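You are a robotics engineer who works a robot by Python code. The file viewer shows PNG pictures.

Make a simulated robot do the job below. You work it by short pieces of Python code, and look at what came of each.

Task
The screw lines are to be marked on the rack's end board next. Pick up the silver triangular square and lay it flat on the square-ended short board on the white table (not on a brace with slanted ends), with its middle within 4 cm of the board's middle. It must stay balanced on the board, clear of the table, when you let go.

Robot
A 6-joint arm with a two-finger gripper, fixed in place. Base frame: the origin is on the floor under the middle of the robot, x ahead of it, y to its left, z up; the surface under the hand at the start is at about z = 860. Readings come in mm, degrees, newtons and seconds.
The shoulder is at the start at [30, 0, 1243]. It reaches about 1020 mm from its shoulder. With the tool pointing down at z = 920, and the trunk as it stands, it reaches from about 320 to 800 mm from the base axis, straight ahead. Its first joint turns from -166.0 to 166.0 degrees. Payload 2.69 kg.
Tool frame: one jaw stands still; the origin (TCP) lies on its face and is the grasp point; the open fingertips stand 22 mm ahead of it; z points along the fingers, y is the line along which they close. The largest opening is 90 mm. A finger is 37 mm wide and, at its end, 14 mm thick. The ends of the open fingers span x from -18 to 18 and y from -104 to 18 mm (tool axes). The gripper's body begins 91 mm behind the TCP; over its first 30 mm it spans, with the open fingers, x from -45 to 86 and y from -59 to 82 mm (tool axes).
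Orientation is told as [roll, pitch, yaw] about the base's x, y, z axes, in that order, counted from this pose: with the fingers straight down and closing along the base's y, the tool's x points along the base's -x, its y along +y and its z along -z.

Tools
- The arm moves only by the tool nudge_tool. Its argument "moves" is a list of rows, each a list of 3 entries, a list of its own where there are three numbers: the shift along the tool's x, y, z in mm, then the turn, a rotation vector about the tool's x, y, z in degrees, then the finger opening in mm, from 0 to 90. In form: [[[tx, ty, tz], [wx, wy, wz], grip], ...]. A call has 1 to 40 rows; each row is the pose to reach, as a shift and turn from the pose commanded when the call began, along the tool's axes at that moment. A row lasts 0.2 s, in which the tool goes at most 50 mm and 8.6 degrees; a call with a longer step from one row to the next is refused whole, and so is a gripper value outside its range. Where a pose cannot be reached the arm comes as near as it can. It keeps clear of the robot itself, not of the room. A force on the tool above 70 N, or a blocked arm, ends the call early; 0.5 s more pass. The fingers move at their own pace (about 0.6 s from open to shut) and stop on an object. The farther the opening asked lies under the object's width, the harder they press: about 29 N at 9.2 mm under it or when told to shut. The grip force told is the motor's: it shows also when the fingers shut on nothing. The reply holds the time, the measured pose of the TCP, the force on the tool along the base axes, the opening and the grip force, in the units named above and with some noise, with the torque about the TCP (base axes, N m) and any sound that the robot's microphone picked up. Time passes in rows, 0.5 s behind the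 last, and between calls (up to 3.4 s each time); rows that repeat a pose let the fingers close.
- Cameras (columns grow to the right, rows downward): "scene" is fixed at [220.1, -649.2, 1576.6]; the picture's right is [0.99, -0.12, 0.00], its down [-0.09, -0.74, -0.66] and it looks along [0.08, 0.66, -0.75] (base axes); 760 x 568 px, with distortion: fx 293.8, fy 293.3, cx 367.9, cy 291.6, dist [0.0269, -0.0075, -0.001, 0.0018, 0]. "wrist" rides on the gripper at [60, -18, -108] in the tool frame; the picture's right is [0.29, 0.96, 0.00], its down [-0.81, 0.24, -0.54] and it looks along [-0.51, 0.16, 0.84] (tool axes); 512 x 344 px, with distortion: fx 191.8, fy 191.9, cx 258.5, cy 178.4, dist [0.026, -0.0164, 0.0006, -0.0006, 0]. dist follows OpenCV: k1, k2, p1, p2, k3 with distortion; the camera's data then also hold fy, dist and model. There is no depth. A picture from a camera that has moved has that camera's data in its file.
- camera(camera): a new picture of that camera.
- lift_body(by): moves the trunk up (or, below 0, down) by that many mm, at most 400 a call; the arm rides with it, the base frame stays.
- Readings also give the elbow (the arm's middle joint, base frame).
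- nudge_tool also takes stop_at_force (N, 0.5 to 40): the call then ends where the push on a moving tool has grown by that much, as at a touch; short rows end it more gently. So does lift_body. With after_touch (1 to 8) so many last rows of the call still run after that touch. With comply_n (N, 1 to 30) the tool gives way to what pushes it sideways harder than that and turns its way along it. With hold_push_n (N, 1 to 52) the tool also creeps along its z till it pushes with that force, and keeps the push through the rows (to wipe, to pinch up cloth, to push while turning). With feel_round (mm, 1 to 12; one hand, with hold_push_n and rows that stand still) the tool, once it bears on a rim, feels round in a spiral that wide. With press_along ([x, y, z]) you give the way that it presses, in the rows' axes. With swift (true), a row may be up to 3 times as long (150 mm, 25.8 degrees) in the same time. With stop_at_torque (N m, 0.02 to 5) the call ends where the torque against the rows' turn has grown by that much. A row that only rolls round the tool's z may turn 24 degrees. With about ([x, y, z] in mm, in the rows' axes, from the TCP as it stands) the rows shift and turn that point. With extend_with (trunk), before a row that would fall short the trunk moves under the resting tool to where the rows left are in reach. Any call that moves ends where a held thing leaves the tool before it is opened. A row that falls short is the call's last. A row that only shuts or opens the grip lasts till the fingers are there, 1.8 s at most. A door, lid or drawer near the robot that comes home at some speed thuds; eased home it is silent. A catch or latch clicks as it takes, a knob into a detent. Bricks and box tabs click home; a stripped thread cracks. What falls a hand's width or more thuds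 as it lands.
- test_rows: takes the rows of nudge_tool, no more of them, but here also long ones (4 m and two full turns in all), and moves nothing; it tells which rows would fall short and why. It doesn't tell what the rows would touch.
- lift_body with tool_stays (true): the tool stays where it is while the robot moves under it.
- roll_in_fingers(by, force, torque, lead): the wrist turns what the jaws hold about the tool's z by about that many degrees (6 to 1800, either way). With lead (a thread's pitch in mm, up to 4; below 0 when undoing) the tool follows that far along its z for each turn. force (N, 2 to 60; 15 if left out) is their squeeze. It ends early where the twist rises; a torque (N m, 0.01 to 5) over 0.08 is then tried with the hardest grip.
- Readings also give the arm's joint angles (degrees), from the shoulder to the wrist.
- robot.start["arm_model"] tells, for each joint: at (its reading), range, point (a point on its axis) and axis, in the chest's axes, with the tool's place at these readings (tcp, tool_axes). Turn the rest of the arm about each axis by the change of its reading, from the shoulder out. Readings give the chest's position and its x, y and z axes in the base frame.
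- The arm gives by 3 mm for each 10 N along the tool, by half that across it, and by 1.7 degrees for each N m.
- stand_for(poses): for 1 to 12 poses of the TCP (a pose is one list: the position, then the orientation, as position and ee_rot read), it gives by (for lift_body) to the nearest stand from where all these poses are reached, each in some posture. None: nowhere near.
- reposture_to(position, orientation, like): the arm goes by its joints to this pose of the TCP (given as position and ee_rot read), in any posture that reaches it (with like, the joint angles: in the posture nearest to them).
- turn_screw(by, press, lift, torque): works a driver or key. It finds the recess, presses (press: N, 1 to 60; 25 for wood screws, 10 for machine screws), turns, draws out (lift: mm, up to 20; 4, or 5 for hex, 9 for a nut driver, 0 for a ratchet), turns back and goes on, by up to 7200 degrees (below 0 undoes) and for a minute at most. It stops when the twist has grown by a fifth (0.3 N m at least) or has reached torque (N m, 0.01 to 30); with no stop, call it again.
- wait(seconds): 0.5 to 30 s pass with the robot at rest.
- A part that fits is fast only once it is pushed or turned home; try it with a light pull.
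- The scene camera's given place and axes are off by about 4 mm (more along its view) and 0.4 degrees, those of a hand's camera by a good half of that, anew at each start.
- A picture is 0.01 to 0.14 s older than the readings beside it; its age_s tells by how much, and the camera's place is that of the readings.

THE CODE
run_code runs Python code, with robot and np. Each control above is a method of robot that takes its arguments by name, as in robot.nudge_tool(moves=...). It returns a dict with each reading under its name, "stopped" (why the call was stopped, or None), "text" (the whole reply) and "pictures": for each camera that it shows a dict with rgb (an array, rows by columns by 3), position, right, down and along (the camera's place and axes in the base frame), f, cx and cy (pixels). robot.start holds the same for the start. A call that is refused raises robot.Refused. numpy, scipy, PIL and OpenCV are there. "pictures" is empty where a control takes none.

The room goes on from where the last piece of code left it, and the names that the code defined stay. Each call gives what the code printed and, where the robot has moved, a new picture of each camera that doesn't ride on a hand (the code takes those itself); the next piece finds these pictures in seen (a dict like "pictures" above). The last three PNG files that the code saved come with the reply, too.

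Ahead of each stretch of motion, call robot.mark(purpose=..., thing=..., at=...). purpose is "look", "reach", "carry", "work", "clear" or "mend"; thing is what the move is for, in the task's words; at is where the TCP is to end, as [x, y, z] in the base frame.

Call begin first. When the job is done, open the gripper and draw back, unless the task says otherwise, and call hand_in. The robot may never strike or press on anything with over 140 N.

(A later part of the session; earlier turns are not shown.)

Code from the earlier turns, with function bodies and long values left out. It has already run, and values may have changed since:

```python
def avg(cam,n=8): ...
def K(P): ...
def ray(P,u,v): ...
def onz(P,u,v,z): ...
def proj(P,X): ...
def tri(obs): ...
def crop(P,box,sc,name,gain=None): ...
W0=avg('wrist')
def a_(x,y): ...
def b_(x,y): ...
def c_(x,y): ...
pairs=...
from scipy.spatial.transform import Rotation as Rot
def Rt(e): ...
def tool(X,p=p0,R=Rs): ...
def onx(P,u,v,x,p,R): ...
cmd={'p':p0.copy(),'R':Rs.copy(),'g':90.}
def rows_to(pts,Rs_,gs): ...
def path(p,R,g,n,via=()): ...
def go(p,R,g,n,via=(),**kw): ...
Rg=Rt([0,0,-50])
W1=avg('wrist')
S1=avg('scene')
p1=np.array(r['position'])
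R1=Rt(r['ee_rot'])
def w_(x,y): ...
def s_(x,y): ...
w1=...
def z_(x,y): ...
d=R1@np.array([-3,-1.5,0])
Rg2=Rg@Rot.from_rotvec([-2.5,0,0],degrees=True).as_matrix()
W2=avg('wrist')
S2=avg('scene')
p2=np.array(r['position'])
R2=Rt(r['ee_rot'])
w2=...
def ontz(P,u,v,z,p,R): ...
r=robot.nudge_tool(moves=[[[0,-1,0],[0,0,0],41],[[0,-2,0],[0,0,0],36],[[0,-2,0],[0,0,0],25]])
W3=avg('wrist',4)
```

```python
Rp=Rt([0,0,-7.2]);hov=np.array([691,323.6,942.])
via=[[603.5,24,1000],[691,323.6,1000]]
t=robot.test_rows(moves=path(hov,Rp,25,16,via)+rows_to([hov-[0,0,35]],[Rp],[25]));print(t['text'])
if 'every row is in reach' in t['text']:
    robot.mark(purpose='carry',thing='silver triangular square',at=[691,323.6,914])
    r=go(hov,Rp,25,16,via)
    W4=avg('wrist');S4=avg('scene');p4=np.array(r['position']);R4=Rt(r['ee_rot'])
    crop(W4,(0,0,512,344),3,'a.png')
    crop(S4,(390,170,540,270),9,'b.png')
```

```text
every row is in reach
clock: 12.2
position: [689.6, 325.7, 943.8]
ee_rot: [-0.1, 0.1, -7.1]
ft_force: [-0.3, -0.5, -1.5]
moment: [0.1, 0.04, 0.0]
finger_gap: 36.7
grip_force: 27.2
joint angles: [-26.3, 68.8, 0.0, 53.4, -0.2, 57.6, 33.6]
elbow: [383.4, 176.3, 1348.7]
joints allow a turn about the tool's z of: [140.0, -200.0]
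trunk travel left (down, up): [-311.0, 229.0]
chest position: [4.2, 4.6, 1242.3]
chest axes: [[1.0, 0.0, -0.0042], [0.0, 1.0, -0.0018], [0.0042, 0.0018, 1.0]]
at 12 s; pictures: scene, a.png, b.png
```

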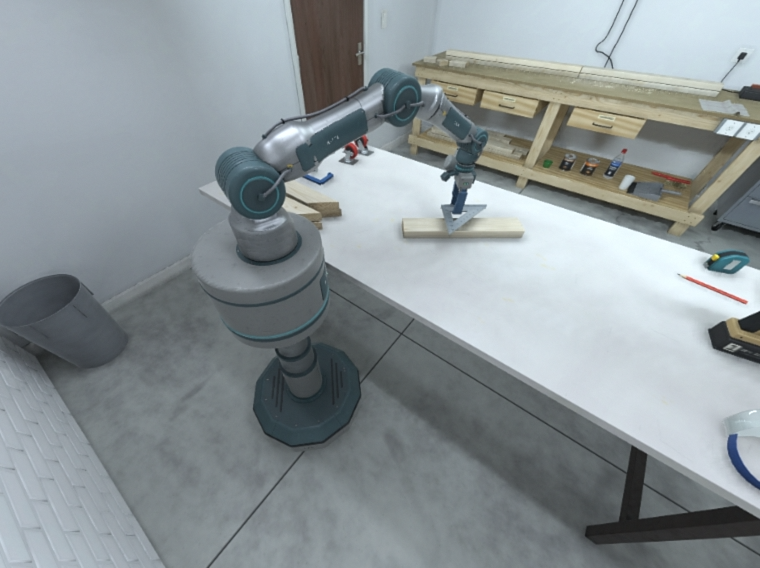

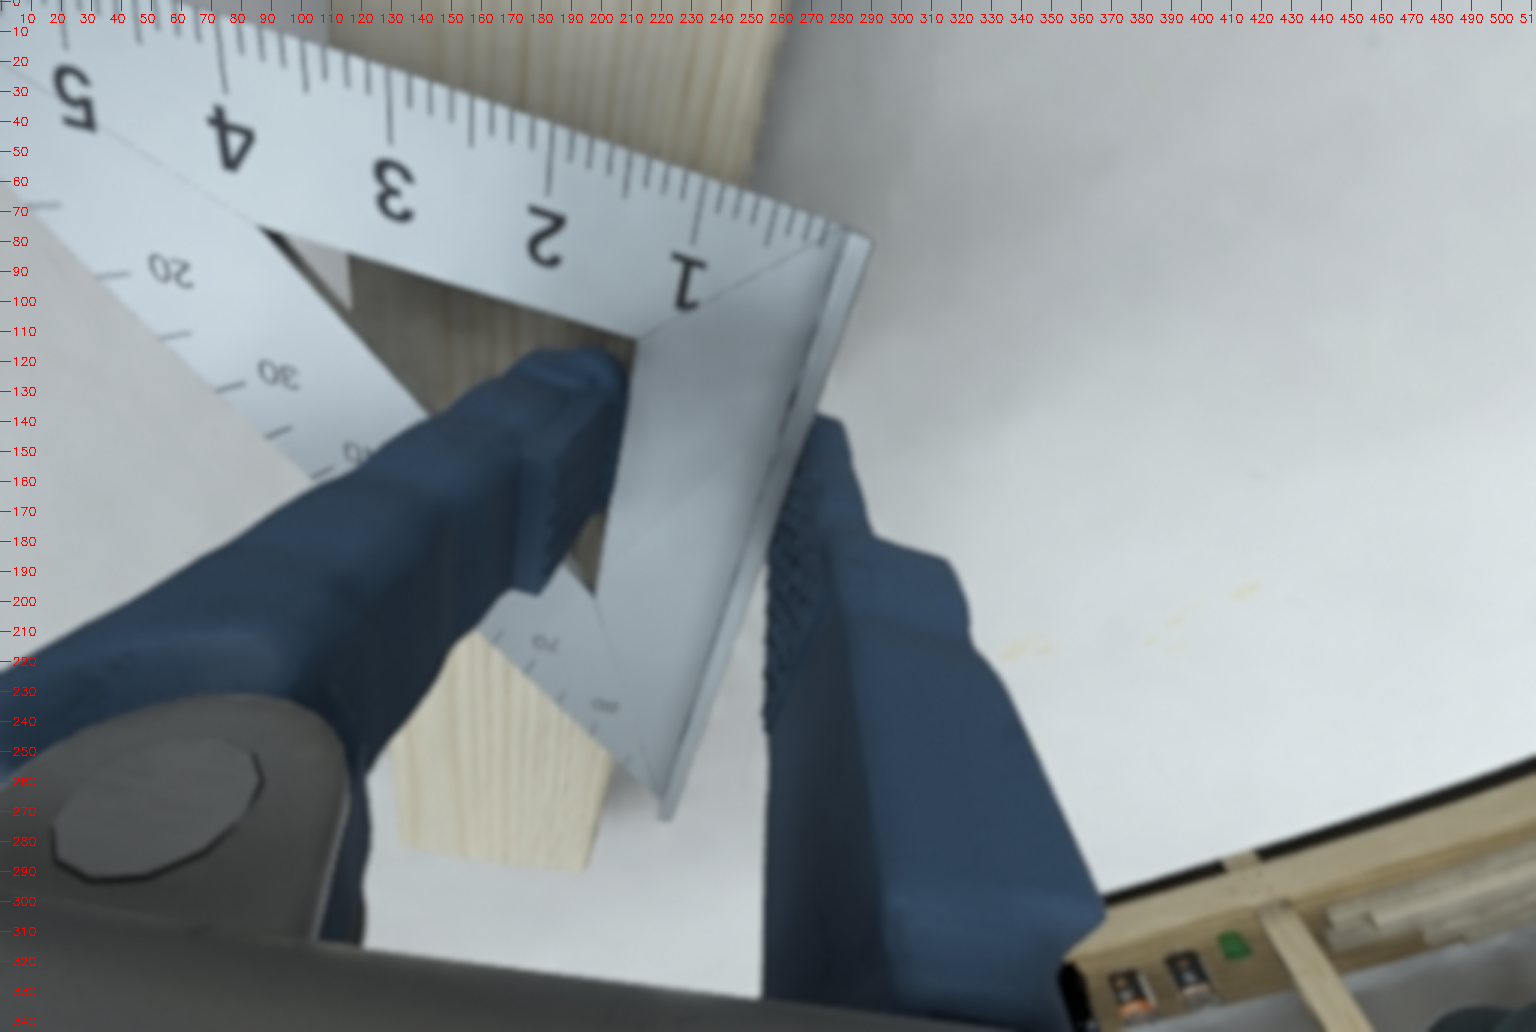

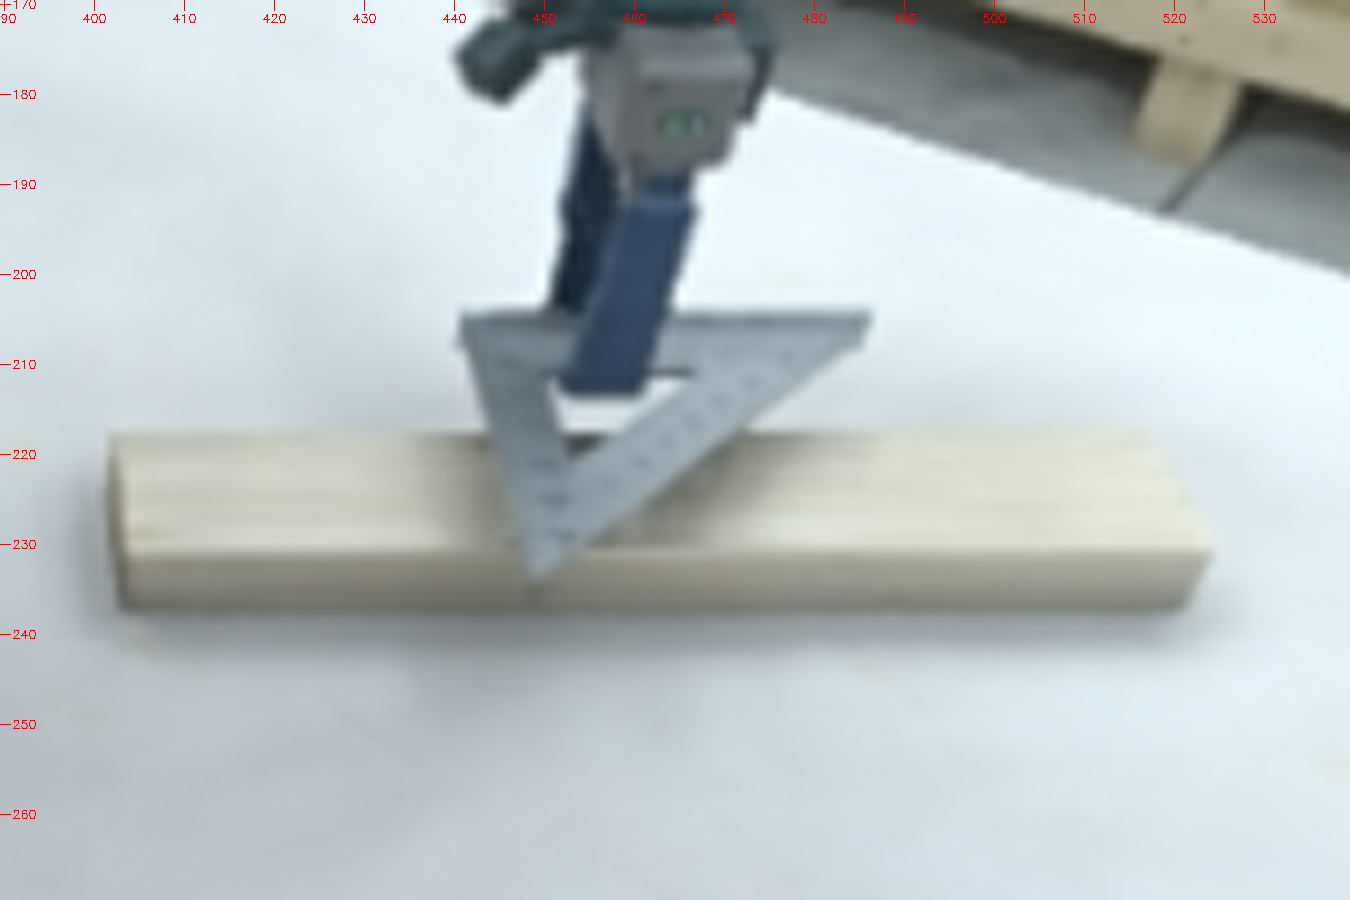

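```python
for z in (890,894,898):
    print(z,[tool(onz(W4,*w_(*q),z),p4,R4) for q in [(789,10),(750,170),(612,765),(587,872),(329,25),(351,290),(399,845)]])
print(tri([(S1,*s_(1213,370)),(W4,*w_(399,845))]),tri([(S1,*s_(1151,250)),(W4,*w_(587,872))]))
print(tri([(W1,*w_(1447,819)),(W4,*w_(399,845))]))
for n,q,z in [('fRin',(848,230),3),('fRout',(874,240),3),('fEin',(658,820),3),('holeR',(638,340),10),('holeT',(258,227),10),('holeF',(596,598),10)]: print(n,ontz(W4,*w_(*q),z,p4,R4))
print(tool(np.array([700,258,892]),p4,R4),tool(W4['position'],p4,R4))
```

```text
890 [array([ 87. , -23.1,  54. ]), array([ 57.4, -23.6,  53.9]), array([-174.3,  -23.9,   53.5]), array([-265.7,  -23.9,   53.4]), array([  57.2, -116.1,   54.1]), array([   2.1, -116. ,   54. ]), array([-266.7, -116.3,   53.5])]
894 [array([ 86.3, -23. ,  50. ]), array([ 57.5, -23.4,  49.9]), array([-168.5,  -23.8,   49.5]), array([-257.6,  -23.8,   49.4]), array([  57.3, -113.7,   50.1]), array([   3.5, -113.5,   50. ]), array([-258.6, -113.9,   49.5])]
898 [array([ 85.6, -22.8,  46. ]), array([ 57.5, -23.3,  45.9]), array([-162.7,  -23.6,   45.6]), array([-249.6,  -23.6,   45.4]), array([  57.4, -111.2,   46.1]), array([   5. , -111.1,   46. ]), array([-250.5, -111.4,   45.6])]
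(array([917.2, 185.3, 897. ]), [array([ 0.8, -1. ]), array([ 0.3, -3.4])]) (array([930.2, 270.7, 896.3]), [array([ 0.6, -0.8]), array([-0.1, -2.7])])
(array([921.8, 185.2, 899.3]), [array([-0.1, -0. ]), array([-0.,  0.])])
fRin [54.7 -3.5  3. ]
fRout [54.6  1.3  3. ]
fEin [-125.3   -3.4    3. ]
holeR [ 24.3 -35.9  10. ]
holeT [  24.4 -104.3   10. ]
holeF [-43.7 -35.8  10. ]
[-18.8 -65.8  51.9] [  59.9  -17.5 -107.8]
at 12 s; pictures: none, as the robot has not moved
```

```python
d=Rp@np.array([-2,-6.5,0]); d[2]=913-cmd['p'][2]
robot.mark(purpose='carry',thing='silver triangular square',at=list(map(float,cmd['p']+d+[0,0,4])))
r=go(cmd['p']+d,Rp,25,11,[cmd['p']+d*[1,1,.45],cmd['p']+d*[1,1,.85]],stop_at_force=2.5)
W5=avg('wrist');S5=avg('scene');p5=np.array(r['position']);R5=Rt(r['ee_rot'])
crop(W5,(0,0,512,344),3,'a.png')
crop(S5,(390,170,540,270),9,'b.png')
```

```text
clock: 14.9
position: [693.5, 318.7, 915.7]
ee_rot: [-0.2, 0.0, -7.3]
ft_force: [-0.1, 0.0, 0.5]
moment: [0.03, 0.03, -0.01]
finger_gap: 36.7
grip_force: 27.6
joint angles: [-25.8, 71.7, 0.0, 51.9, -0.3, 56.3, 33.2]
elbow: [387.3, 173.8, 1331.8]
joints allow a turn about the tool's z of: [140.0, -200.0]
trunk travel left (down, up): [-311.0, 229.0]
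chest position: [4.0, 4.4, 1242.3]
chest axes: [[1.0, 0.0, -0.004], [0.0, 1.0, -0.0017], [0.004, 0.0017, 1.0]]
stopped in row 11: the force on the tool changed by as much as was asked; the commanded pose now lies on the row's line, as far along as the tool got
at 15 s; pictures: scene, a.png, b.png
```

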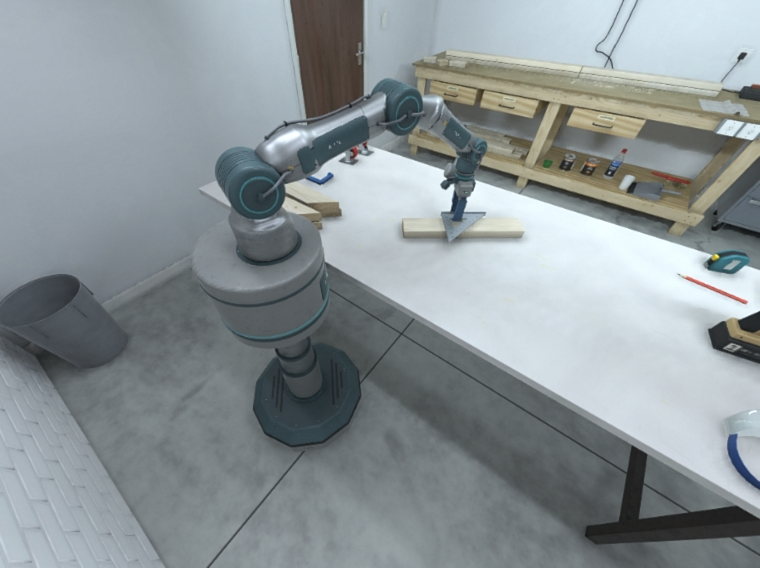

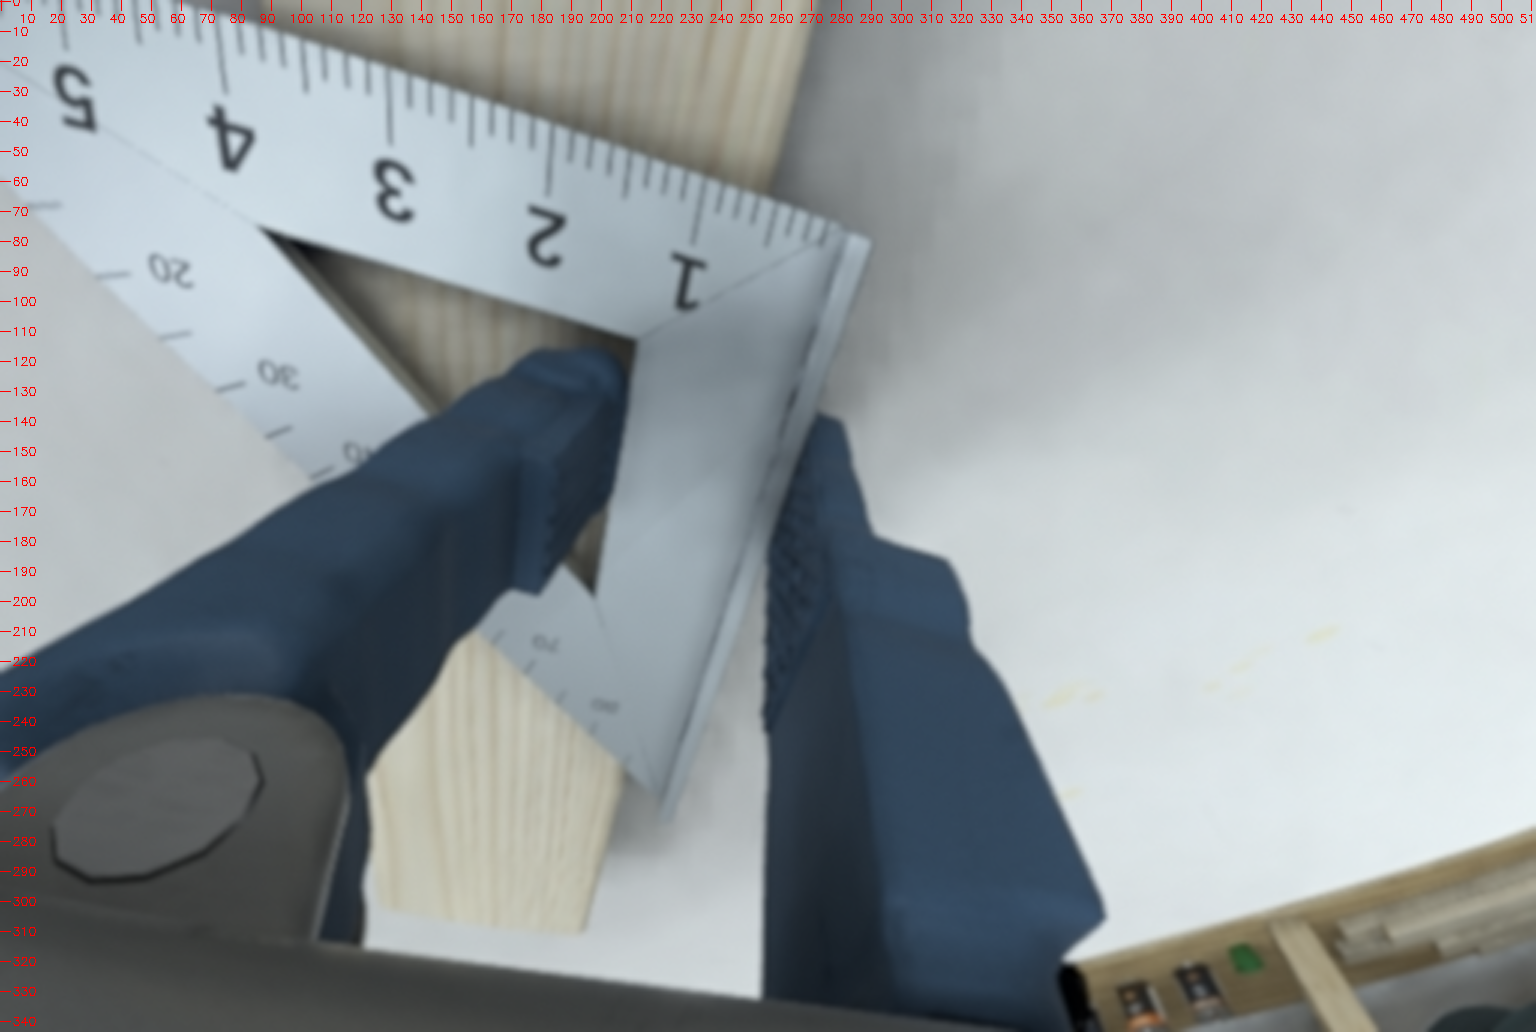

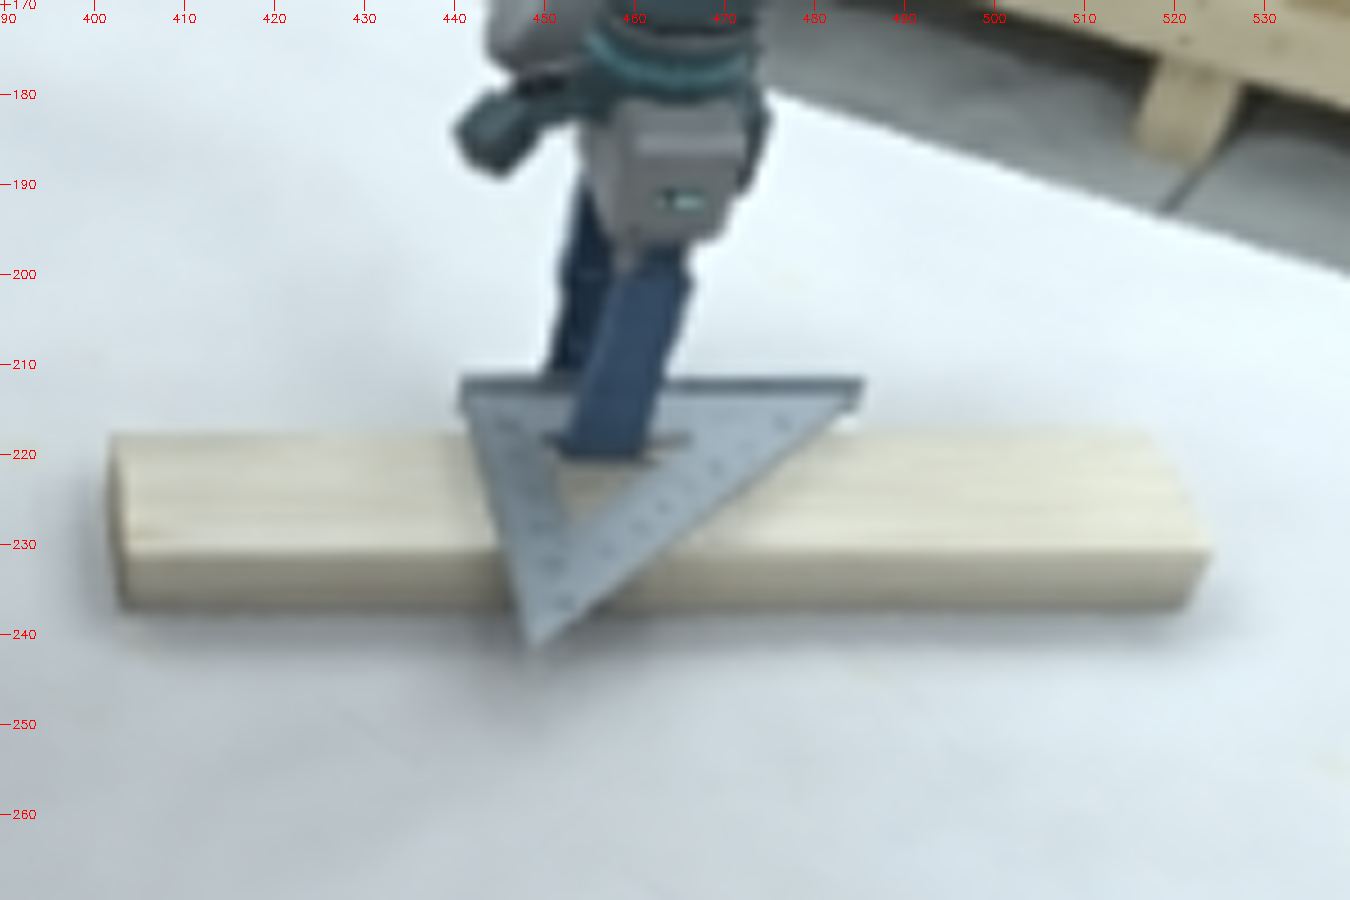

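```python
robot.mark(purpose='clear',thing='silver triangular square',at=[694,322,917])
r=robot.nudge_tool(moves=[[[0,0,-.5],[0,0,0],33],[[0,0,-.7],[0,0,0],37],[[0,1,-1],[0,0,0],41],[[0,3,-1],[0,0,0],45]]);print(r['text'])
cmd['p']=cmd['p']+cmd['R']@[0,3,-1];cmd['g']=45
W6=avg('wrist',4);crop(W6,(0,0,512,344),3,'a.png')
```

```text
clock: 16.2
position: [693.8, 321.0, 915.9]
ee_rot: [-0.1, 0.3, -7.3]
ft_force: [0.4, -0.2, 0.0]
moment: [0.02, 0.02, -0.02]
finger_gap: 45.2
grip_force: 0.1
joint angles: [-25.8, 71.8, 0.0, 51.6, 0.1, 56.5, 33.0]
elbow: [387.3, 173.8, 1331.8]
joints allow a turn about the tool's z of: [140.0, -200.0]
trunk travel left (down, up): [-311.0, 229.0]
chest position: [4.0, 4.5, 1242.3]
chest axes: [[1.0, 0.0, -0.004], [0.0, 1.0, -0.0018], [0.004, 0.0018, 1.0]]
at 16 s; pictures: scene, a.png
```

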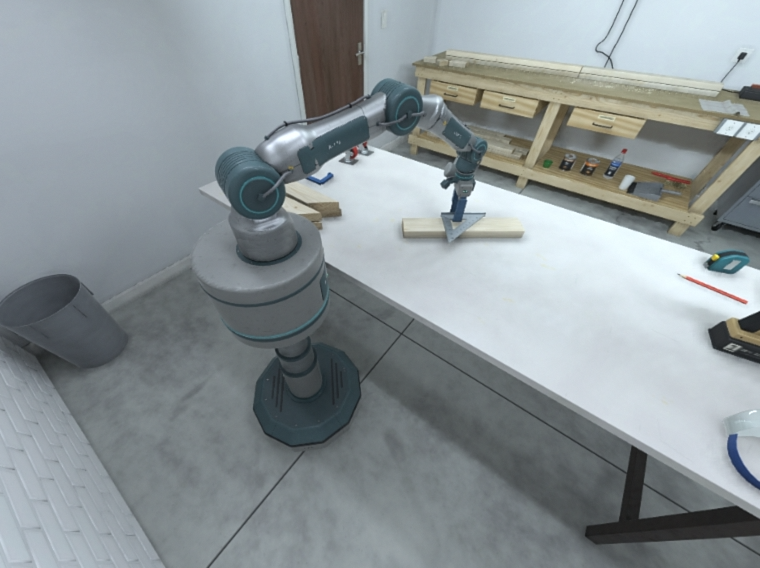

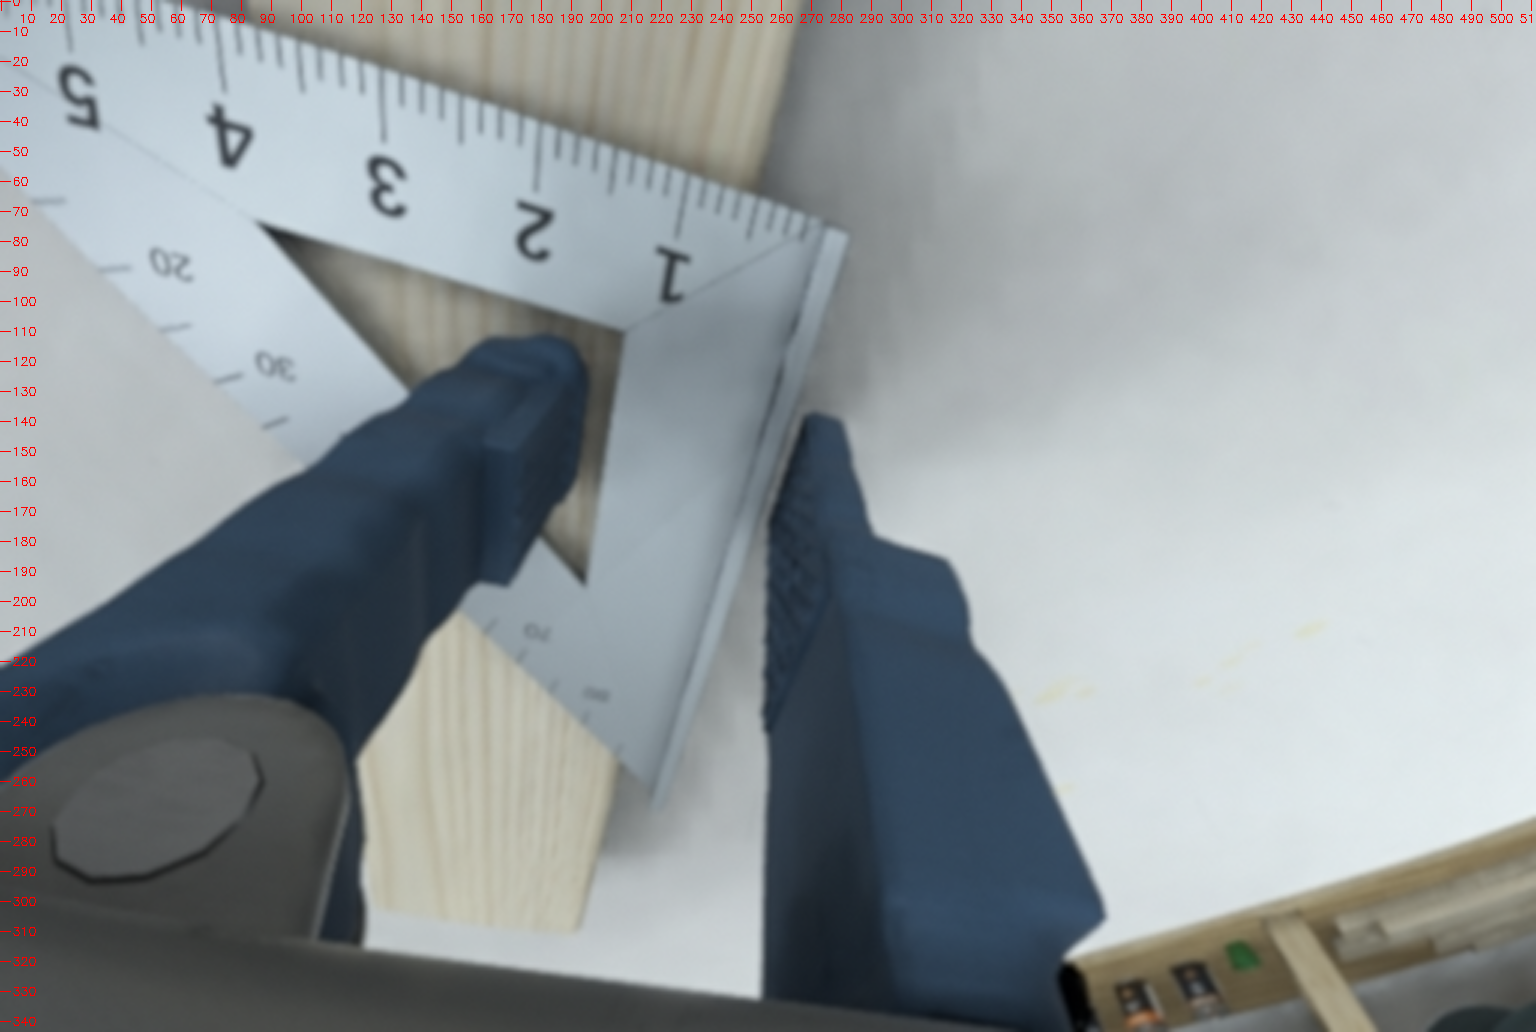

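```python
tg=cmd['p']+[0,0,140]
robot.mark(purpose='clear',thing='silver triangular square',at=list(map(float,tg)))
r=go(tg,cmd['R'],45,8)
W7=avg('wrist');S7=avg('scene')
crop(W7,(0,0,512,344),3,'a.png')
crop(S7,(390,170,540,270),9,'b.png')
```

```text
clock: 18.2
position: [690.1, 321.3, 1055.0]
ee_rot: [0.0, 0.2, -7.3]
ft_force: [-0.3, 0.4, 0.0]
moment: [0.01, -0.05, 0.0]
finger_gap: 45.2
grip_force: 0.0
joint angles: [-25.9, 60.0, 0.0, 53.8, 0.1, 66.1, 33.1]
elbow: [363.9, 163.2, 1410.1]
joints allow a turn about the tool's z of: [140.0, -200.0]
trunk travel left (down, up): [-311.0, 229.0]
chest position: [3.9, 4.4, 1242.3]
chest axes: [[1.0, 0.0, -0.0039], [0.0, 1.0, -0.0017], [0.0039, 0.0017, 1.0]]
at 18 s; pictures: scene, a.png, b.png
```

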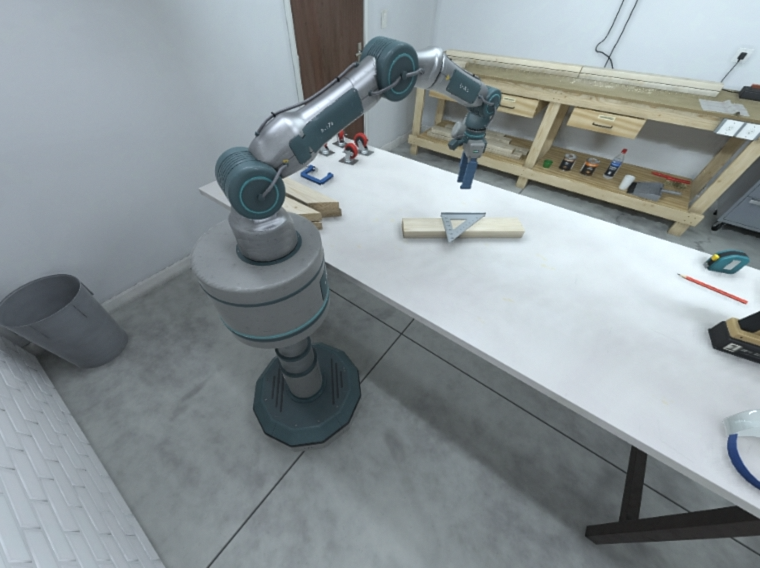

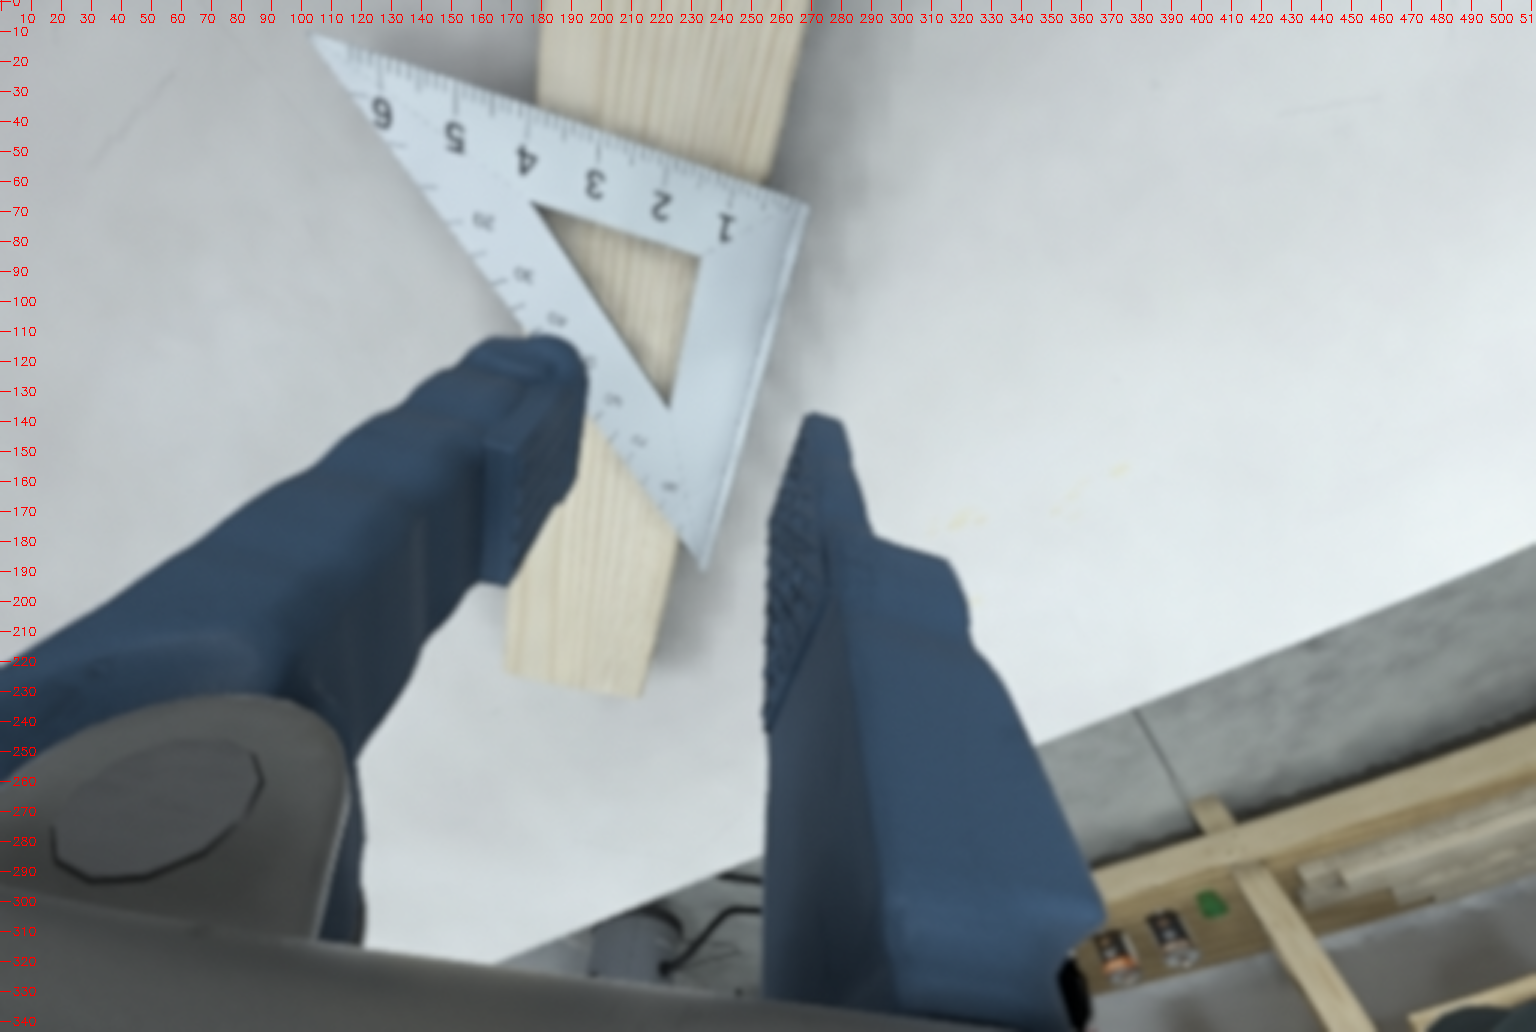

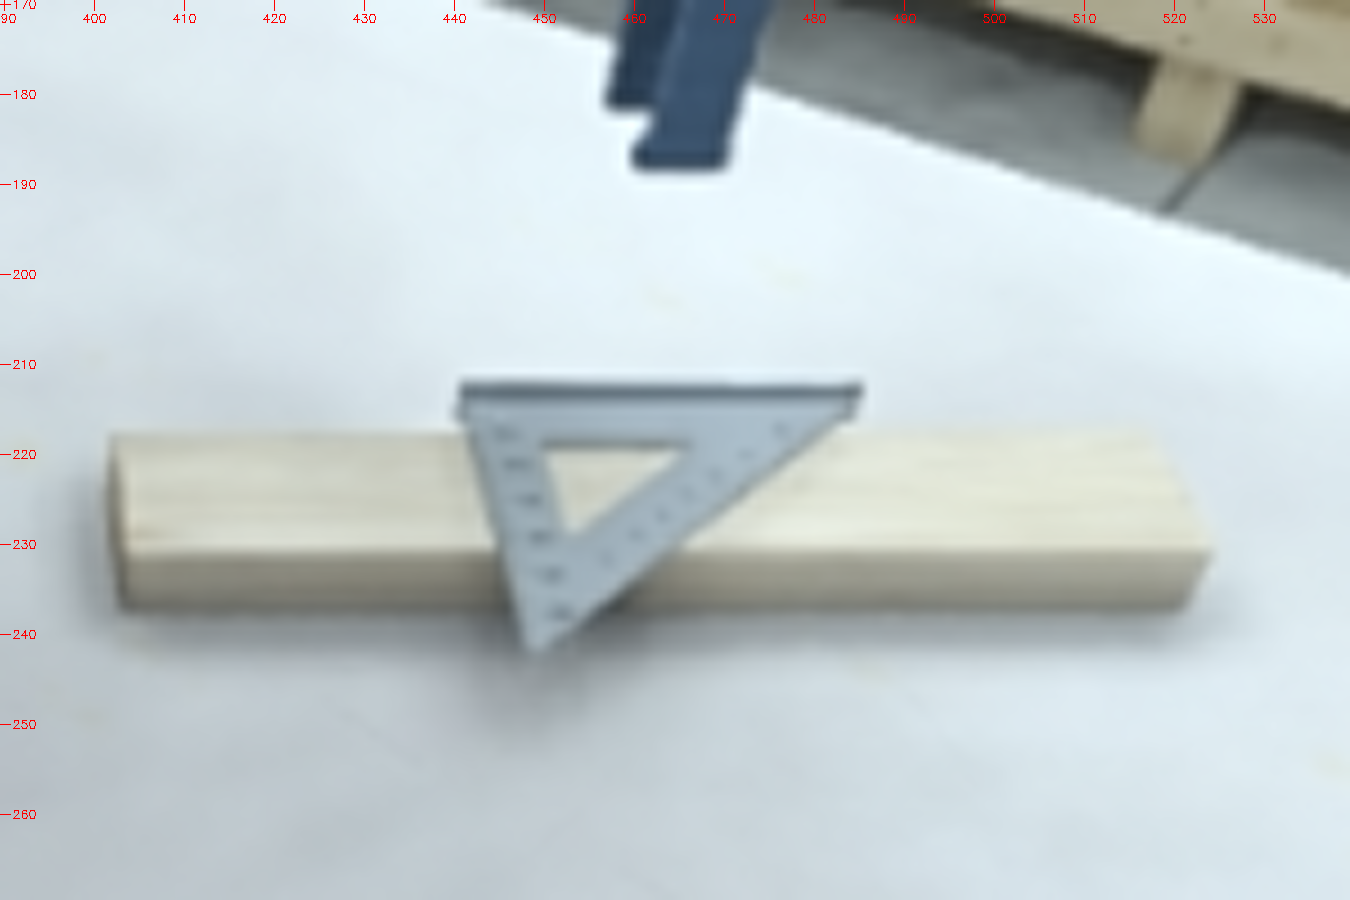

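```python
def t_(x,y): return (390+x/9-.5,170+y/9-.5)
B=np.array([onz(S7,*t_(*q),895) for q in [(114,434),(128,550),(1213,550),(1151,430)]]);C=B.mean(0)
T=np.array([onz(S7,*t_(*q),899) for q in [(461,399),(858,400),(532,657)]])
print(C,T,'centroid off',np.linalg.norm((T.mean(0)-C)[:2]),'box centre off',np.linalg.norm(((T[1]+T[2])/2-C)[:2]))
for s,w in [((532,657),(305,30)),((538,439),(701,257)),((696,439),(669,411)),((566,541),(529,200))]: print(tri([(S7,*t_(*s)),(W7,*w_(*w))]))
```

```text
[696.  253.7 895. ] [[633.7 324.8 899. ]
 [806.5 300.9 899. ]
 [610.9 146.3 899. ]] centroid off 12.806886376706213 box centre off 32.68157804300792
(array([612.9, 143.6, 900.9]), [array([ 0.9, -0. ]), array([ 0.7, -3.2])])
(array([660.3, 285.4, 902.6]), [array([ 1.1, -0. ]), array([ 1.5, -3.4])])
(array([727.1, 276.4, 903.9]), [array([ 1.1, -0.3]), array([ 0.9, -2.7])])
(array([651.7, 217. , 899.9]), [array([ 1.2, -0.1]), array([ 1.2, -3.7])])
at 18 s; pictures: none, as the robot has not moved
```

Request:
hand_in()

```text
Handed in.
```

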